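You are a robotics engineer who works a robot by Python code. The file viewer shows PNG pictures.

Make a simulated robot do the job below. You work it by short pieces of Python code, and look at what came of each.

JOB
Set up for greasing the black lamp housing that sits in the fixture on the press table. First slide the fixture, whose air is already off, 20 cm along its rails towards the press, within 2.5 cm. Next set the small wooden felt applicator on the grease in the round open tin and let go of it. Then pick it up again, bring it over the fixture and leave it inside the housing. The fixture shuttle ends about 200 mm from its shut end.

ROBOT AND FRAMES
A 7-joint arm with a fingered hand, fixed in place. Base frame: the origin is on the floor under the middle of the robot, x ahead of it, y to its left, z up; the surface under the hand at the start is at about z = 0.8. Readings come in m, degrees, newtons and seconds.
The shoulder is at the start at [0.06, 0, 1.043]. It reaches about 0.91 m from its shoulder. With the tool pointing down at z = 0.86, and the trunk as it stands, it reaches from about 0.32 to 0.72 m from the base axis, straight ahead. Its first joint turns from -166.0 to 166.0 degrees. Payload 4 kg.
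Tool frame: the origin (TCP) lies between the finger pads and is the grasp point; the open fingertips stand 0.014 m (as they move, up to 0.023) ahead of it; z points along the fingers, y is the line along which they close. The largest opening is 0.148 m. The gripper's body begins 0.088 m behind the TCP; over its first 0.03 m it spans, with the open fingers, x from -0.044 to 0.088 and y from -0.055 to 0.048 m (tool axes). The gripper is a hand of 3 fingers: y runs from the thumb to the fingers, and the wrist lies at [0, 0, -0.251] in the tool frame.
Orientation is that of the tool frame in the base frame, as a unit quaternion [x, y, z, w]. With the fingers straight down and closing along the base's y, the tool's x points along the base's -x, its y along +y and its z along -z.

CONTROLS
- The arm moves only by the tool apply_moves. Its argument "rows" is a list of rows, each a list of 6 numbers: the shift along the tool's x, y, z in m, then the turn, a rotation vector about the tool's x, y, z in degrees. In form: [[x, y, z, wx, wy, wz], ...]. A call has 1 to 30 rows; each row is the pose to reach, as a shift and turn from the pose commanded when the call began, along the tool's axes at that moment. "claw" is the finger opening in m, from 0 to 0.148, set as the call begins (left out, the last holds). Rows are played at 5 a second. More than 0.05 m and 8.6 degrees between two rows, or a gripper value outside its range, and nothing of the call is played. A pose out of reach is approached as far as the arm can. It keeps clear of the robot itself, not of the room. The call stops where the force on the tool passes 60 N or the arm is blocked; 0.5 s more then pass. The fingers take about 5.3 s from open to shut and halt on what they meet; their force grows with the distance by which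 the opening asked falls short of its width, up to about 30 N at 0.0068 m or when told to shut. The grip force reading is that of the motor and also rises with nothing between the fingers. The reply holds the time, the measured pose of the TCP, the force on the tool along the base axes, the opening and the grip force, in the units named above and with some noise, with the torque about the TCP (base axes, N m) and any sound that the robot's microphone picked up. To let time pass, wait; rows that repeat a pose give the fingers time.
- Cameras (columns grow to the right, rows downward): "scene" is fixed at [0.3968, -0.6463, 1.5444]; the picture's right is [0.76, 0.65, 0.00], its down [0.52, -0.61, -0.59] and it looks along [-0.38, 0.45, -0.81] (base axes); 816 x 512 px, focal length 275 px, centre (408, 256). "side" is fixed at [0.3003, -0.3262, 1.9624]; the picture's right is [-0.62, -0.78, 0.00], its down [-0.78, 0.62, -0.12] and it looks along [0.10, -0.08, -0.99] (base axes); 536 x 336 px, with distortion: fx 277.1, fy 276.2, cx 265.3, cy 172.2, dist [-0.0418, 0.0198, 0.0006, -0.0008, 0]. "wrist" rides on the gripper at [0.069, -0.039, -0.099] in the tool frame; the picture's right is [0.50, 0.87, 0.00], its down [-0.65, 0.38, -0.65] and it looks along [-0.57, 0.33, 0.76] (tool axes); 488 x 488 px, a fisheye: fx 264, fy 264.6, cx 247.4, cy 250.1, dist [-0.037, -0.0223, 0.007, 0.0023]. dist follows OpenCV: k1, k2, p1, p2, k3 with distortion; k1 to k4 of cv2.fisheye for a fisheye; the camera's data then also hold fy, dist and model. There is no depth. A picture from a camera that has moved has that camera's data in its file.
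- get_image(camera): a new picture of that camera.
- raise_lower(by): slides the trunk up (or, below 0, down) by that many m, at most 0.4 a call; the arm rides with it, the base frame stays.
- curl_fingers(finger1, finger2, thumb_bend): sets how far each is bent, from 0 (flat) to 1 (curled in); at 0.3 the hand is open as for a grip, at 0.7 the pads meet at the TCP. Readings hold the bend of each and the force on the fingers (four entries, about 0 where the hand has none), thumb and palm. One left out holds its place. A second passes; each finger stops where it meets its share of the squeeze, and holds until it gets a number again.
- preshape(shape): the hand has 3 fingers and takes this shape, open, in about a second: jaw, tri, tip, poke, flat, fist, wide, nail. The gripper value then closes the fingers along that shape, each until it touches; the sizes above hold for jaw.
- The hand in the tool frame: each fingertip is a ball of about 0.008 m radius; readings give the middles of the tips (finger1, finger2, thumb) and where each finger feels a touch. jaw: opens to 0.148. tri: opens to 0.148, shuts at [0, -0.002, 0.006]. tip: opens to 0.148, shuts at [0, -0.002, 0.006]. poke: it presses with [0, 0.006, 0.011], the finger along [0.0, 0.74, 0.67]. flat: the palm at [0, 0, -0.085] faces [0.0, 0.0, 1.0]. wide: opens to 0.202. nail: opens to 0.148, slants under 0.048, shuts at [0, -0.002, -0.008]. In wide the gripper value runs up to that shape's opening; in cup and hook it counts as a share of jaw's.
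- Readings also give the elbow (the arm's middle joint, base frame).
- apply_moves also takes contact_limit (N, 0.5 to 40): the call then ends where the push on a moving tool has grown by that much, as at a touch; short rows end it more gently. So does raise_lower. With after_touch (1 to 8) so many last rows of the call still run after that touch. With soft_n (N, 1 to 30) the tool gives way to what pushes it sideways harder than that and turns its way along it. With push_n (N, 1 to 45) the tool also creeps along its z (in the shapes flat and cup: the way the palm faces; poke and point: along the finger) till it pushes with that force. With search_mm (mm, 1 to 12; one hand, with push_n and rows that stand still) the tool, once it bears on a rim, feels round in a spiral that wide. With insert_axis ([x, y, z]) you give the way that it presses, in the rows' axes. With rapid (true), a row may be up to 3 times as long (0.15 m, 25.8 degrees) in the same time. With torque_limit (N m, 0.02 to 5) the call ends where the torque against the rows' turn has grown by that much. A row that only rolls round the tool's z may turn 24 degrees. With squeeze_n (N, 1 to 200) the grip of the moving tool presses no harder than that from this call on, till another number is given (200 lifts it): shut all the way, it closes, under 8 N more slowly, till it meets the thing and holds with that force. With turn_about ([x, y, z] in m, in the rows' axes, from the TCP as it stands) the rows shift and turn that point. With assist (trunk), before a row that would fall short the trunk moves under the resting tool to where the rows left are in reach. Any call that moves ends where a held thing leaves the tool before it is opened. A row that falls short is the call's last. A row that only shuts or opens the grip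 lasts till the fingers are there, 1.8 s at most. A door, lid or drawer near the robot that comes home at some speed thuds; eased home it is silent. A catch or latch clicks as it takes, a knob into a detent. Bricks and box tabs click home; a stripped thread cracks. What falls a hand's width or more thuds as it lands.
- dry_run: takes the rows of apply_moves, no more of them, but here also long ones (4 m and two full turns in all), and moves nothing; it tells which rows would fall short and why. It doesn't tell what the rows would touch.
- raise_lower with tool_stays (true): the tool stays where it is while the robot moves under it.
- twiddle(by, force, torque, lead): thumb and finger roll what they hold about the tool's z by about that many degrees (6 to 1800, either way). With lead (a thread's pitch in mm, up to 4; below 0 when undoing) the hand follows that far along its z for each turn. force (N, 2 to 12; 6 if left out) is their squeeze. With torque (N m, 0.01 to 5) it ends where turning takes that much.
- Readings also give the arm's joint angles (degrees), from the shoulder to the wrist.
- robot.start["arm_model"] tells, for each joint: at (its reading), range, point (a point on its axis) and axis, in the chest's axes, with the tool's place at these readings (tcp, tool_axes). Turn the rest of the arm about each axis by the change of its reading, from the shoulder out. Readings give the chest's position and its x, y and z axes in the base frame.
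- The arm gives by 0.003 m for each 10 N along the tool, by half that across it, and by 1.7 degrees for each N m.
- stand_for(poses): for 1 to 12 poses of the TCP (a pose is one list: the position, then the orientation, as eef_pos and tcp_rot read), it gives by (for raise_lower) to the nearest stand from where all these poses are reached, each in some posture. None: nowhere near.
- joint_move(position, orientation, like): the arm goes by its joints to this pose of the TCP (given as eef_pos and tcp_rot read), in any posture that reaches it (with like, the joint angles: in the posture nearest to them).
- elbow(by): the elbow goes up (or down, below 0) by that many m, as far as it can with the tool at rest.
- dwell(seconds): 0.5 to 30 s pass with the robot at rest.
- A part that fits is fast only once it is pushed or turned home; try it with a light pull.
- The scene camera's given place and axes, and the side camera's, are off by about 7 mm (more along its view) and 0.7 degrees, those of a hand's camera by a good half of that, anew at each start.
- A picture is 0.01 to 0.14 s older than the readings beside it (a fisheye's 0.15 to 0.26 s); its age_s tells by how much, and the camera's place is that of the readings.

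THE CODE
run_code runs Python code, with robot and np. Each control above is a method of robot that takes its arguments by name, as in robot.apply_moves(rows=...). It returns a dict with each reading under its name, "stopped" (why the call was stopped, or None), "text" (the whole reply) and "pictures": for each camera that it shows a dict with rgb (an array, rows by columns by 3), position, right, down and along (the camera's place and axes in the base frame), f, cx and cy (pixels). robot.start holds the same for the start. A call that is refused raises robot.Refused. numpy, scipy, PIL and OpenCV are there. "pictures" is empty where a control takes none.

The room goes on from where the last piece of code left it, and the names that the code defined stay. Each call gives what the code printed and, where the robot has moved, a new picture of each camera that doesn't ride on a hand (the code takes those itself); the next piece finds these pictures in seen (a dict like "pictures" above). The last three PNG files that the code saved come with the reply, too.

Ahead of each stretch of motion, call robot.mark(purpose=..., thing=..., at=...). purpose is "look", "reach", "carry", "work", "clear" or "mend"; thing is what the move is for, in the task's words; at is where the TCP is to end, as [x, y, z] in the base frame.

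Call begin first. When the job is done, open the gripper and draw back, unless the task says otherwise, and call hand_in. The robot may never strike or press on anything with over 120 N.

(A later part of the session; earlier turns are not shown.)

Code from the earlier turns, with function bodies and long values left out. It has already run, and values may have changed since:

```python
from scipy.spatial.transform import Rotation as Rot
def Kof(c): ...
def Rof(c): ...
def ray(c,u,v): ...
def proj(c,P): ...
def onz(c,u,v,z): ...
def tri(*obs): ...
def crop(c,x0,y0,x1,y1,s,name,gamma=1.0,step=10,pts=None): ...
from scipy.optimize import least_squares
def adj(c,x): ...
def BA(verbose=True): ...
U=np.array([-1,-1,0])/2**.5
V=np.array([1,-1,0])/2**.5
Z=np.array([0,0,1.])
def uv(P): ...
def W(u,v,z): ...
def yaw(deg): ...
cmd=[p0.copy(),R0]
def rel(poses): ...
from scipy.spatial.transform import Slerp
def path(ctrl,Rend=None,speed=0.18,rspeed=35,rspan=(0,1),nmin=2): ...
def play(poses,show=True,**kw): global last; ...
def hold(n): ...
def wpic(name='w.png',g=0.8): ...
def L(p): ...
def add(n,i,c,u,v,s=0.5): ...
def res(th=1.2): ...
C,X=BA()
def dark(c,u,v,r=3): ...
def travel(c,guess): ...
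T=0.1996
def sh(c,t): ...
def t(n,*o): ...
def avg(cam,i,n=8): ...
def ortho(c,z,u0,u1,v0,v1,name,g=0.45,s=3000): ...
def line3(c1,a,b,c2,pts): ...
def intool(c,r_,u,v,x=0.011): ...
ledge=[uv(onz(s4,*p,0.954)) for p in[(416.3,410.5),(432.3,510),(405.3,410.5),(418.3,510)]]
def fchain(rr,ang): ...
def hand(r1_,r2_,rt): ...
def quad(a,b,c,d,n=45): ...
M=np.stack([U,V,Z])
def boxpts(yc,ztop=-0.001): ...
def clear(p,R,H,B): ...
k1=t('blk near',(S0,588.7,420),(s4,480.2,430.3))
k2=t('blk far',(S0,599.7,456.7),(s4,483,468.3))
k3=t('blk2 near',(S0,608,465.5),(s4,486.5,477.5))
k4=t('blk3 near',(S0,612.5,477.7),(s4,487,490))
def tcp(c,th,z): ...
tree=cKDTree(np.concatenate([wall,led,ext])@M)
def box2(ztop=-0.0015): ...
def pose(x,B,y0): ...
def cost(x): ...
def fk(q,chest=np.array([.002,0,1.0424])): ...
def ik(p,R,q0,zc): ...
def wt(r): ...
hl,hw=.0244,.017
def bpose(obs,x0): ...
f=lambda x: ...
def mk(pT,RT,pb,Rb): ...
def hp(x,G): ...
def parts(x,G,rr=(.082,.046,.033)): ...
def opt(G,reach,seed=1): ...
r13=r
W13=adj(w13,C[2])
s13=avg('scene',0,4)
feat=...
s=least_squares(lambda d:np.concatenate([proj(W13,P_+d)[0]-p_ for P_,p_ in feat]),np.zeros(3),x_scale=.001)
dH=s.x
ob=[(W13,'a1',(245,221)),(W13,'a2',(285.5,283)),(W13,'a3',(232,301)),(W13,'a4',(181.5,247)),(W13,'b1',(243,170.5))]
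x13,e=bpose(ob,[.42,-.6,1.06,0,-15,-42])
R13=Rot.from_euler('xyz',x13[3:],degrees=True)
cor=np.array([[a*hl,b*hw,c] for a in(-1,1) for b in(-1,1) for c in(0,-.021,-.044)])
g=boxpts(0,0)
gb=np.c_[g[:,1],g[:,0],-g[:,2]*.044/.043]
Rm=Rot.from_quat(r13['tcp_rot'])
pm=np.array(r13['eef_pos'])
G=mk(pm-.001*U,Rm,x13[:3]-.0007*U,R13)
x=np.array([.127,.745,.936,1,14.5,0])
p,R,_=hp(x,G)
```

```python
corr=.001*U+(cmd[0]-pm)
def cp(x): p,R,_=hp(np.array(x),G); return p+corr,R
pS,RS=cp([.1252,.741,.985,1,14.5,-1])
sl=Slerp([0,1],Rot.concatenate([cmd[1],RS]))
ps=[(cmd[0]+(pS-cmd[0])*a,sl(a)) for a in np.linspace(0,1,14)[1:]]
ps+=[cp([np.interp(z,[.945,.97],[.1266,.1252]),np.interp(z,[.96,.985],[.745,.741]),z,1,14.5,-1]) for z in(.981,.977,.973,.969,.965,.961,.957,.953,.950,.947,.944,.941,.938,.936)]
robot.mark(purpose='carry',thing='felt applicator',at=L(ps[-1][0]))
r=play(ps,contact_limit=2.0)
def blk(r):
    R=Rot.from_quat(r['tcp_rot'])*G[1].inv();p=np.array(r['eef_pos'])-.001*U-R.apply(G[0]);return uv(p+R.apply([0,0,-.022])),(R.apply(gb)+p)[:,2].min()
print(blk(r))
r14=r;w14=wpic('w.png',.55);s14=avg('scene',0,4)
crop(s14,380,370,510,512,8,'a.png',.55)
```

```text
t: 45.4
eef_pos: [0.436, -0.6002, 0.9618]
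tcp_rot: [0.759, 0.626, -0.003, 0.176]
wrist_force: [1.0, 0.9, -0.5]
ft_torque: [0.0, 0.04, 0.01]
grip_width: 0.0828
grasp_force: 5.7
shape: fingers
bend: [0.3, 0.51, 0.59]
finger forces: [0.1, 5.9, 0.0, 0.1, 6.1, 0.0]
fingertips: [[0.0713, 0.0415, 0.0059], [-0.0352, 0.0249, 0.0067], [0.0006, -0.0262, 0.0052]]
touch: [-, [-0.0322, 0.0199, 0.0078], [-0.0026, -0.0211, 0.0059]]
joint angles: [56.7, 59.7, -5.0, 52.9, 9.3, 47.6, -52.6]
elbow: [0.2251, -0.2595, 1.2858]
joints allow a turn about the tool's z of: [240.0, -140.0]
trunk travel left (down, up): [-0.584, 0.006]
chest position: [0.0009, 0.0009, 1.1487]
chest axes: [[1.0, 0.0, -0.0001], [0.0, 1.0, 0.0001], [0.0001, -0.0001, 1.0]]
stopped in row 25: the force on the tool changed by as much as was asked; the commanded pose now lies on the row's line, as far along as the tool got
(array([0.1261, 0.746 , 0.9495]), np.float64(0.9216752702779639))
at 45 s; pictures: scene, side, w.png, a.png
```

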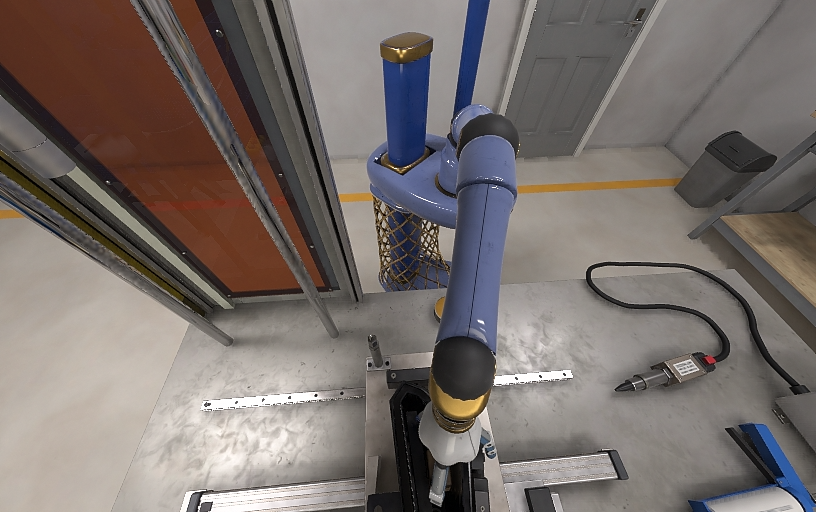

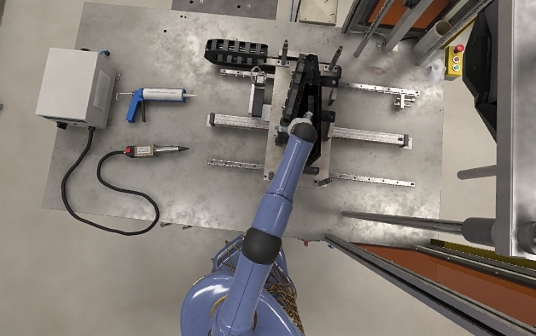

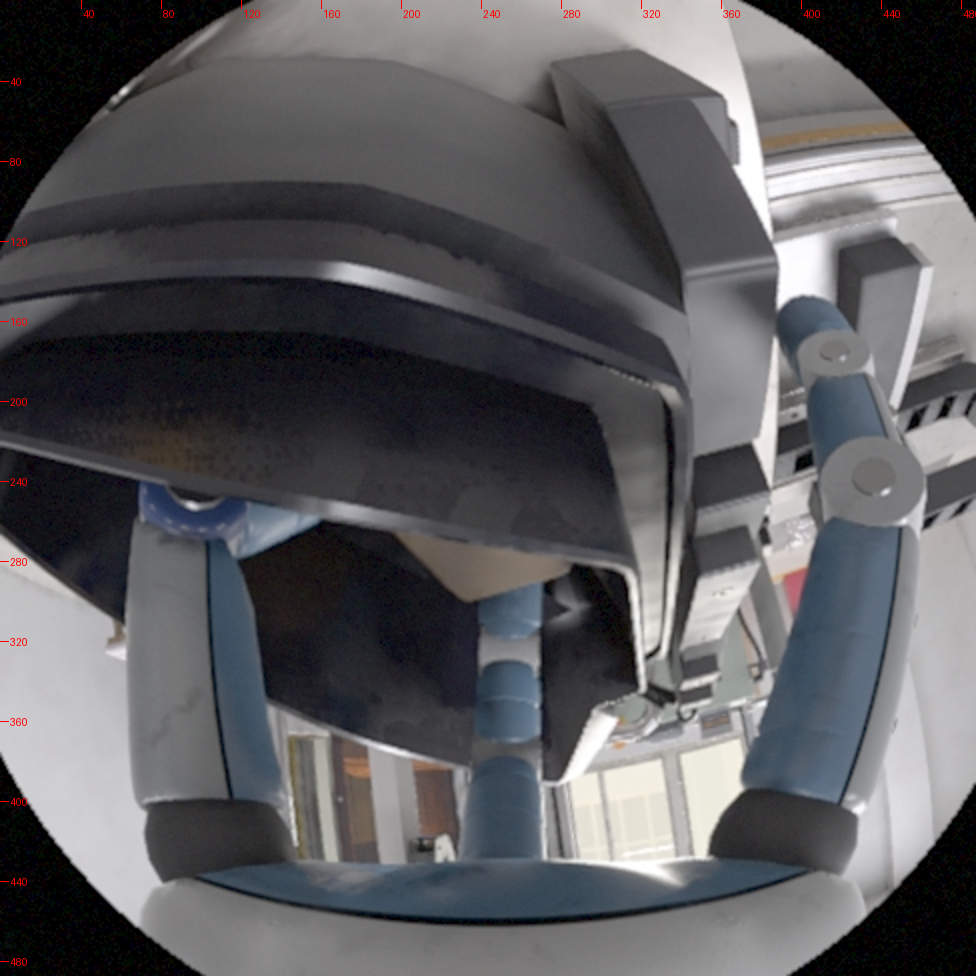

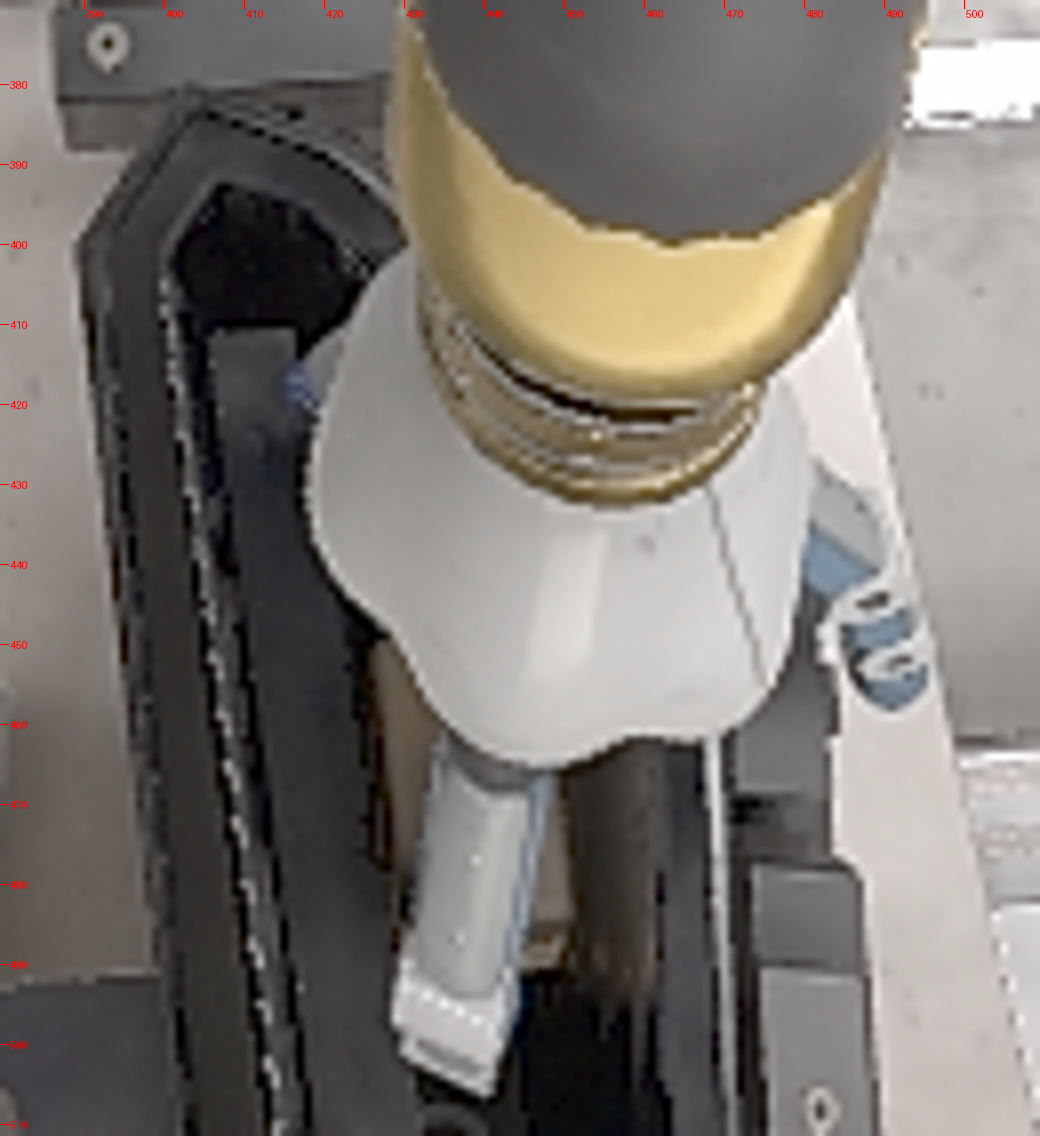

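```python
robot.mark(purpose='clear',thing='felt applicator',at=L(W(.11,.69,1.10)))
r=robot.curl_fingers(finger2=0.455,thumb_bend=0.55);print(r['text'])
w15=wpic('w.png',.55);s15=avg('scene',0,4)
crop(s15,380,370,510,512,8,'a.png',.55)
```

```text
t: 46.7
eef_pos: [0.4353, -0.6012, 0.9613]
tcp_rot: [0.759, 0.626, -0.003, 0.177]
wrist_force: [0.2, -0.6, -0.1]
mean force: [0.01, 0.1, -0.18]
ft_torque: [0.0, 0.0, 0.01]
grip_width: 0.0894
grasp_force: 0.1
shape: fingers
bend: [0.3, 0.45, 0.55]
finger forces: [0.1, 0.0, 0.0, 0.0, 0.0, 0.1]
fingertips: [[0.0713, 0.0415, 0.0059], [-0.0466, 0.0277, 0.0071], [-0.0002, -0.0349, 0.0057]]
joint angles: [56.8, 59.8, -5.0, 52.8, 9.3, 47.6, -52.7]
elbow: [0.2279, -0.2625, 1.2877]
trunk travel left (down, up): [-0.584, 0.006]
chest position: [0.0009, 0.0009, 1.1488]
chest axes: [[1.0, 0.0, -0.0001], [0.0, 1.0, 0.0001], [0.0001, -0.0001, 1.0]]
at 47 s; pictures: scene, side, w.png, a.png
```

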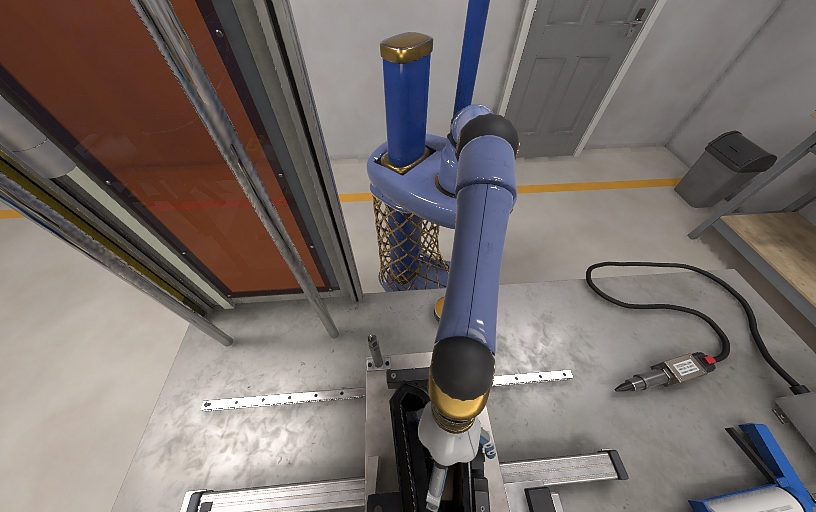

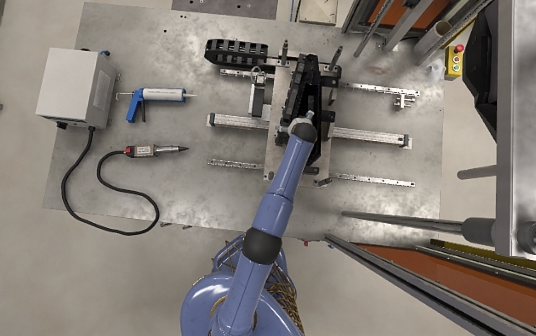

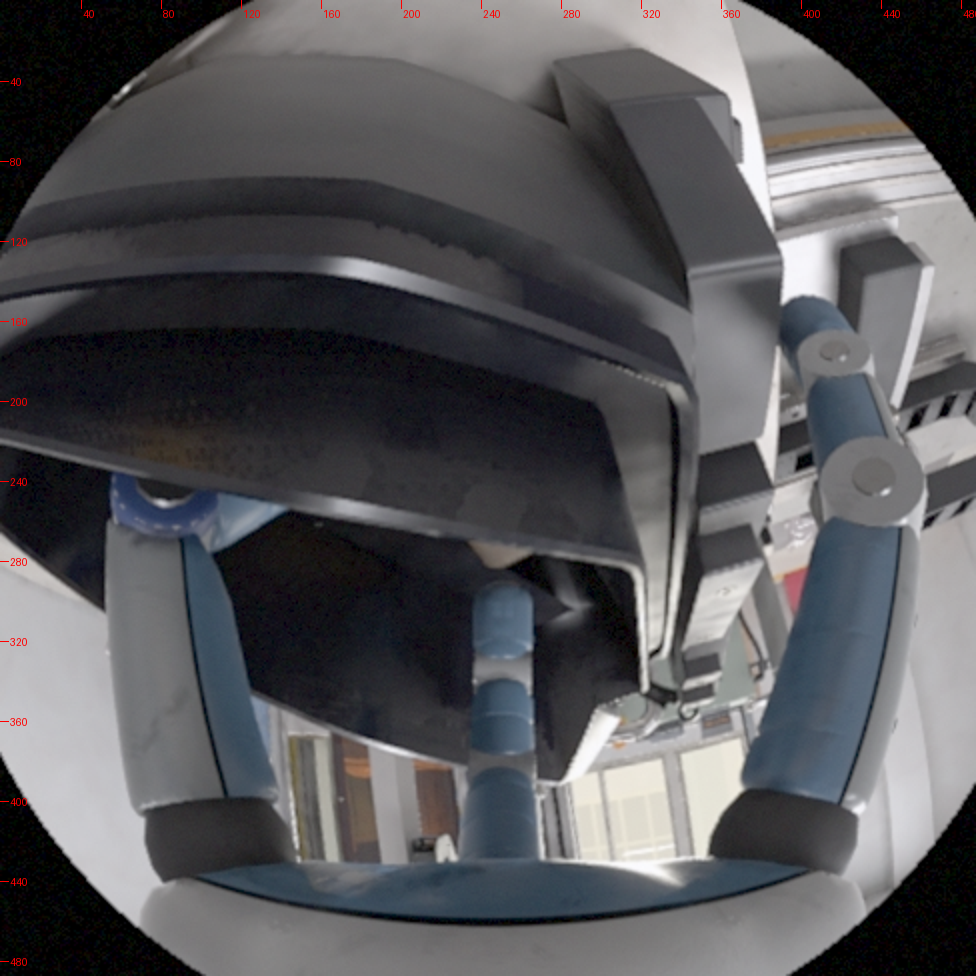

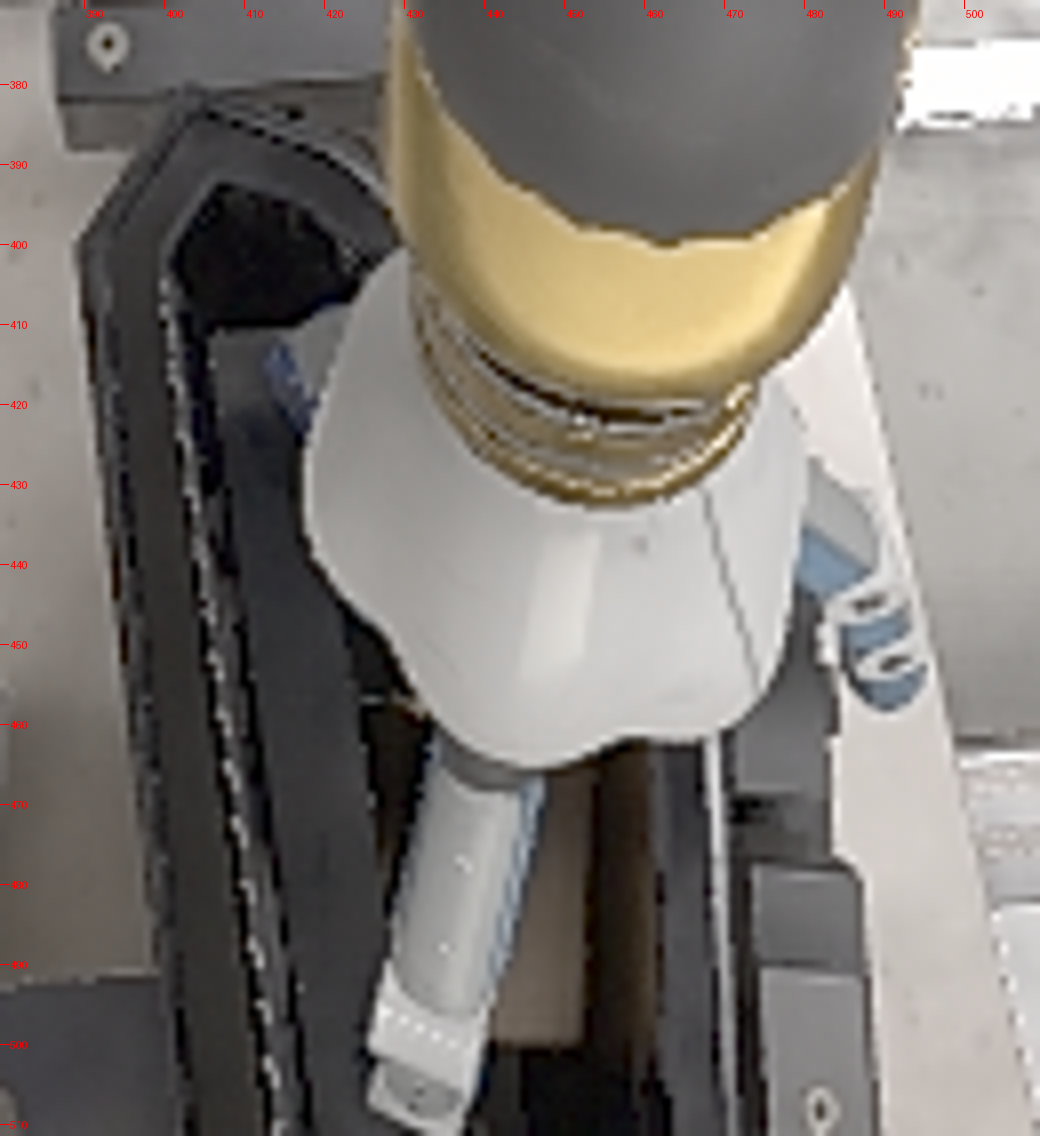

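```python
cmd[0]=np.array(r['eef_pos']);cmd[1]=Rot.from_quat(r['tcp_rot'])
pe=cmd[0]+Z*.11-.004*U-.012*V
ps=path([cmd[0]+Z*.05-.004*U+.002*V,pe],speed=.07)
for p,R in ps:
    print(uv(p),np.array([(tree.query(R.apply(P)+p-.001*U)[0]-q).min() for P,q in(fchain(.082,np.radians(30)),fchain(.054,np.radians(150)),fchain(.035,np.radians(-90)))]))
pf=W(.07,.50,1.19)
print(robot.dry_run(rows=rel(ps+[(pe+Z*.07-.03*V,cmd[1]),(pf,yaw(-100))]))['text'])
```

```text
[0.1171 0.733  0.964 ] [0.0046 0.0145 0.004 ]
[0.1165 0.7332 0.9719] [0.0072 0.0179 0.0065]
[0.1157 0.733  0.9844] [0.0138 0.0196 0.0126]
[0.115  0.7324 0.9974] [0.0246 0.0216 0.0168]
[0.1144 0.7313 1.0105] [0.0366 0.0236 0.0207]
[0.114  0.7297 1.0235] [0.0453 0.0272 0.0247]
[0.1137 0.7278 1.0365] [0.0548 0.0345 0.0289]
[0.1134 0.7256 1.0494] [0.0632 0.044  0.0358]
[0.1133 0.7231 1.0615] [0.0699 0.0542 0.0443]
[0.1133 0.7215 1.0689] [0.0747 0.0608 0.0502]
[0.1133 0.7209 1.0713] [0.0763 0.063  0.0521]
every row is in reach
fingertips at the last pose, as now bent (base frame): [[0.355, -0.34, 1.186], [0.322, -0.453, 1.184], [0.268, -0.397, 1.185]]
at 47 s; pictures: scene, side
```

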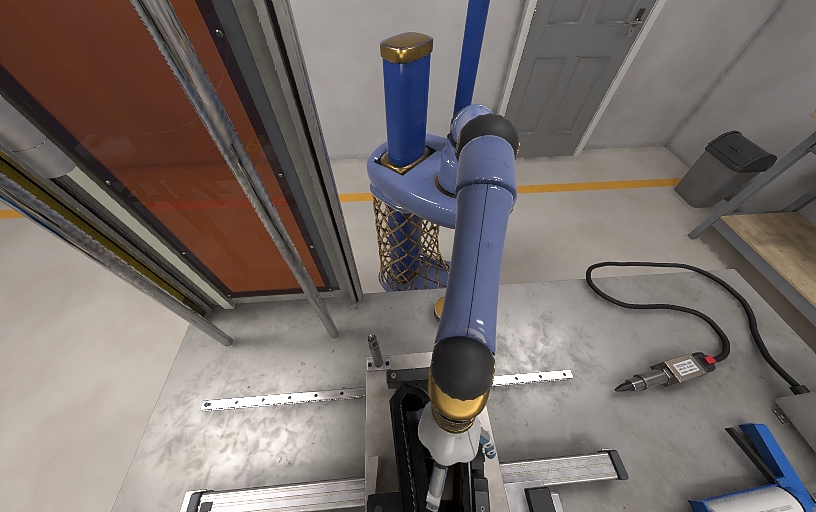

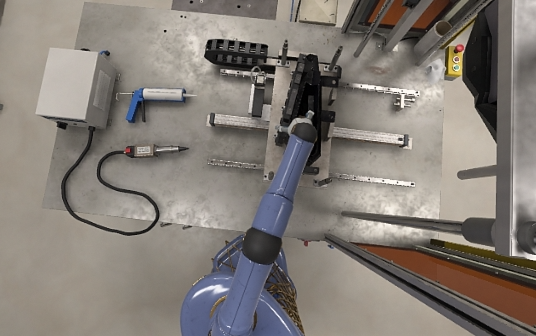

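```python
pf=W(.05,.50,1.18)
robot.mark(purpose='clear',thing='felt applicator',at=L(pf))
r=play(ps)
w16=wpic('w.png',.55)
if not r['stopped'] and max(r['finger forces'])<.6:
    r=play(path([cmd[0]+Z*.075-.03*V,W(.08,.60,1.175),pf],yaw(-100),speed=.15),claw=0.148)
s17=avg('scene',0,4);d17=avg('side',1,4)
travel(s17,.2)
crop(s17,350,280,530,512,5,'a.png',.6);crop(d17,230,30,360,235,5,'b.png',.6)
```

```text
t: 49.2
eef_pos: [0.4287, -0.5892, 1.0723]
tcp_rot: [0.759, 0.626, -0.003, 0.177]
wrist_force: [0.3, 0.3, -0.2]
ft_torque: [0.0, -0.03, 0.02]
grip_width: 0.0895
grasp_force: 0.1
shape: fingers
bend: [0.3, 0.45, 0.55]
finger forces: [0.0, 0.0, 0.1, 0.1, 0.0, 0.1]
fingertips: [[0.0713, 0.0415, 0.0059], [-0.0476, 0.0273, 0.0069], [-0.0007, -0.0366, 0.0058]]
joint angles: [56.5, 50.7, -5.6, 50.6, 8.3, 58.9, -51.4]
elbow: [0.2131, -0.2386, 1.3323]
joints allow a turn about the tool's z of: [240.0, -130.0]
trunk travel left (down, up): [-0.584, 0.006]
chest position: [0.0008, 0.001, 1.1488]
chest axes: [[1.0, 0.0, 0.0], [0.0, 1.0, 0.0], [0.0, 0.0, 1.0]]
t: 52.0
eef_pos: [0.318, -0.3909, 1.181]
tcp_rot: [0.766, 0.643, 0.002, 0.0]
wrist_force: [-0.3, 0.0, 0.6]
ft_torque: [0.01, 0.04, -0.02]
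grip_width: 0.1476
grasp_force: 0.0
shape: jaw
bend: [0.3, 0.3, 0.3]
finger forces: [0.1, 0.1, 0.0, 0.0, 0.0, 0.1]
fingertips: [[0.0713, 0.0415, 0.0059], [-0.0708, 0.0401, 0.0058], [-0.0004, -0.0823, 0.0059]]
joint angles: [51.1, 18.9, -7.4, 81.8, 2.7, 79.5, -48.6]
elbow: [0.1445, -0.1106, 1.4573]
joints allow a turn about the tool's z of: [260.0, -130.0]
trunk travel left (down, up): [-0.584, 0.006]
chest position: [0.0008, 0.0009, 1.1488]
chest axes: [[1.0, 0.0, 0.0], [0.0, 1.0, 0.0001], [0.0, -0.0001, 1.0]]
bA1 [0.1998 0.0008 0.    ]
bA2 [0.1993 0.0009 0.    ]
at 52 s; pictures: scene, side, w.png, a.png, b.png
```

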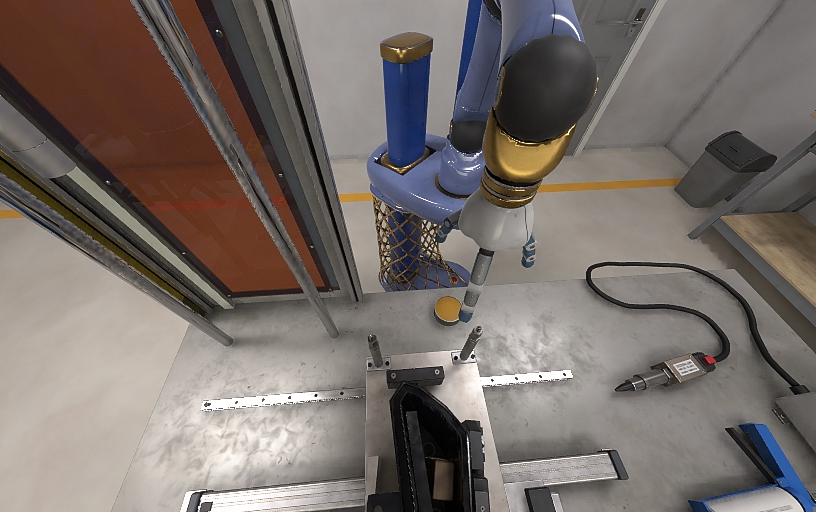

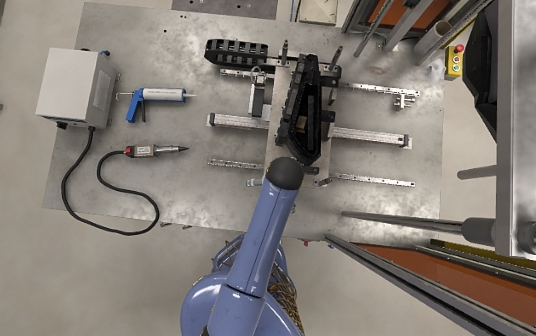

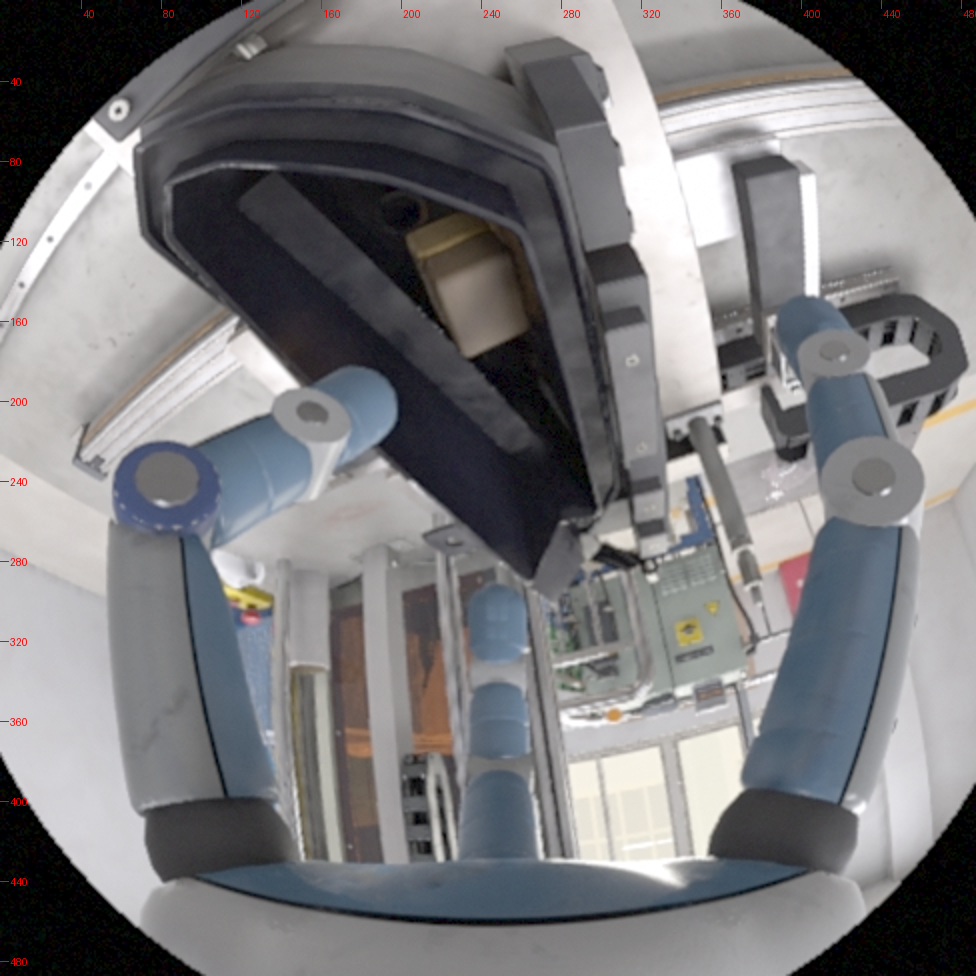

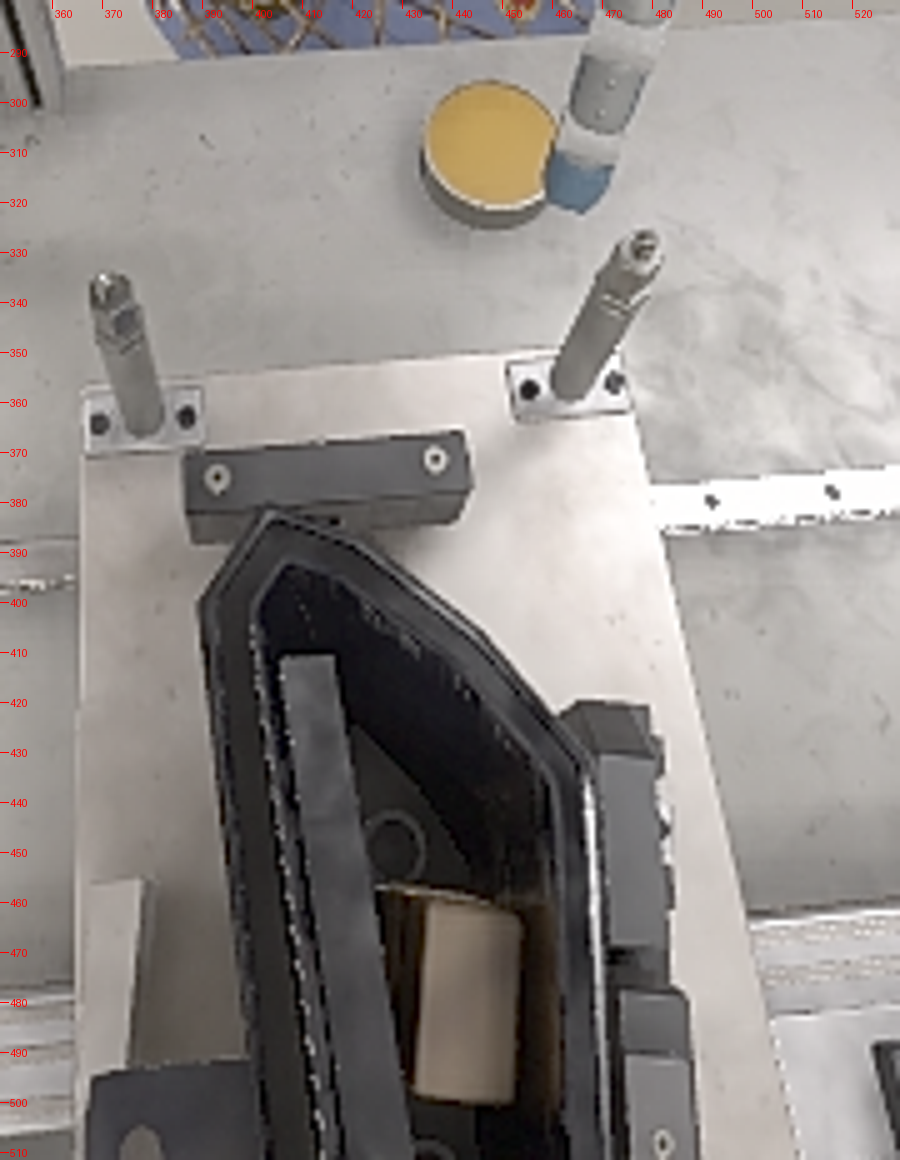

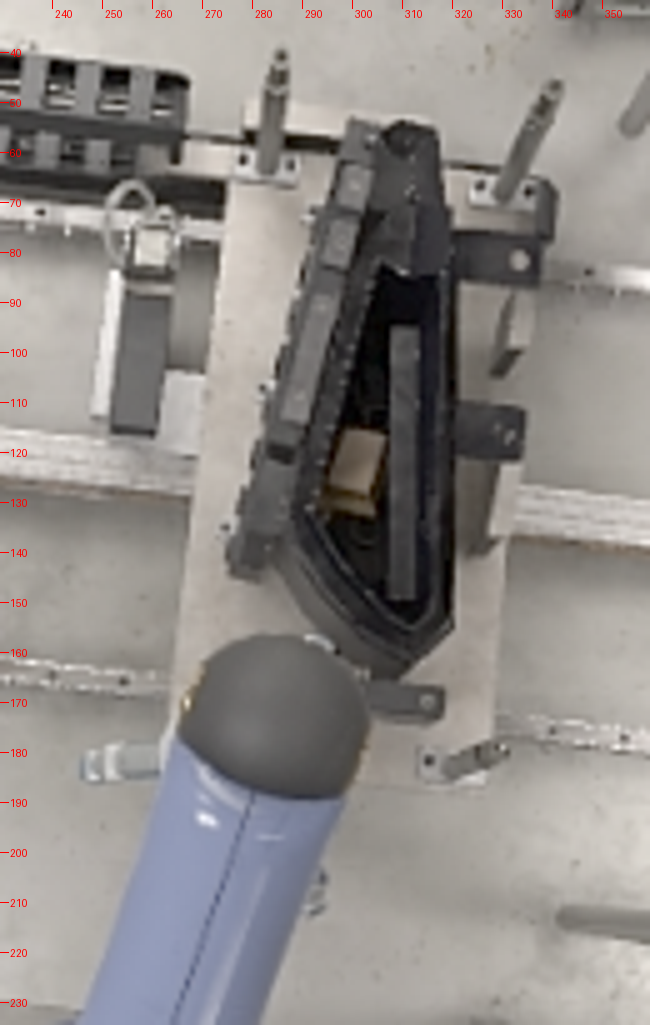

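Request:
hand_in()

```text
Handed in.
```

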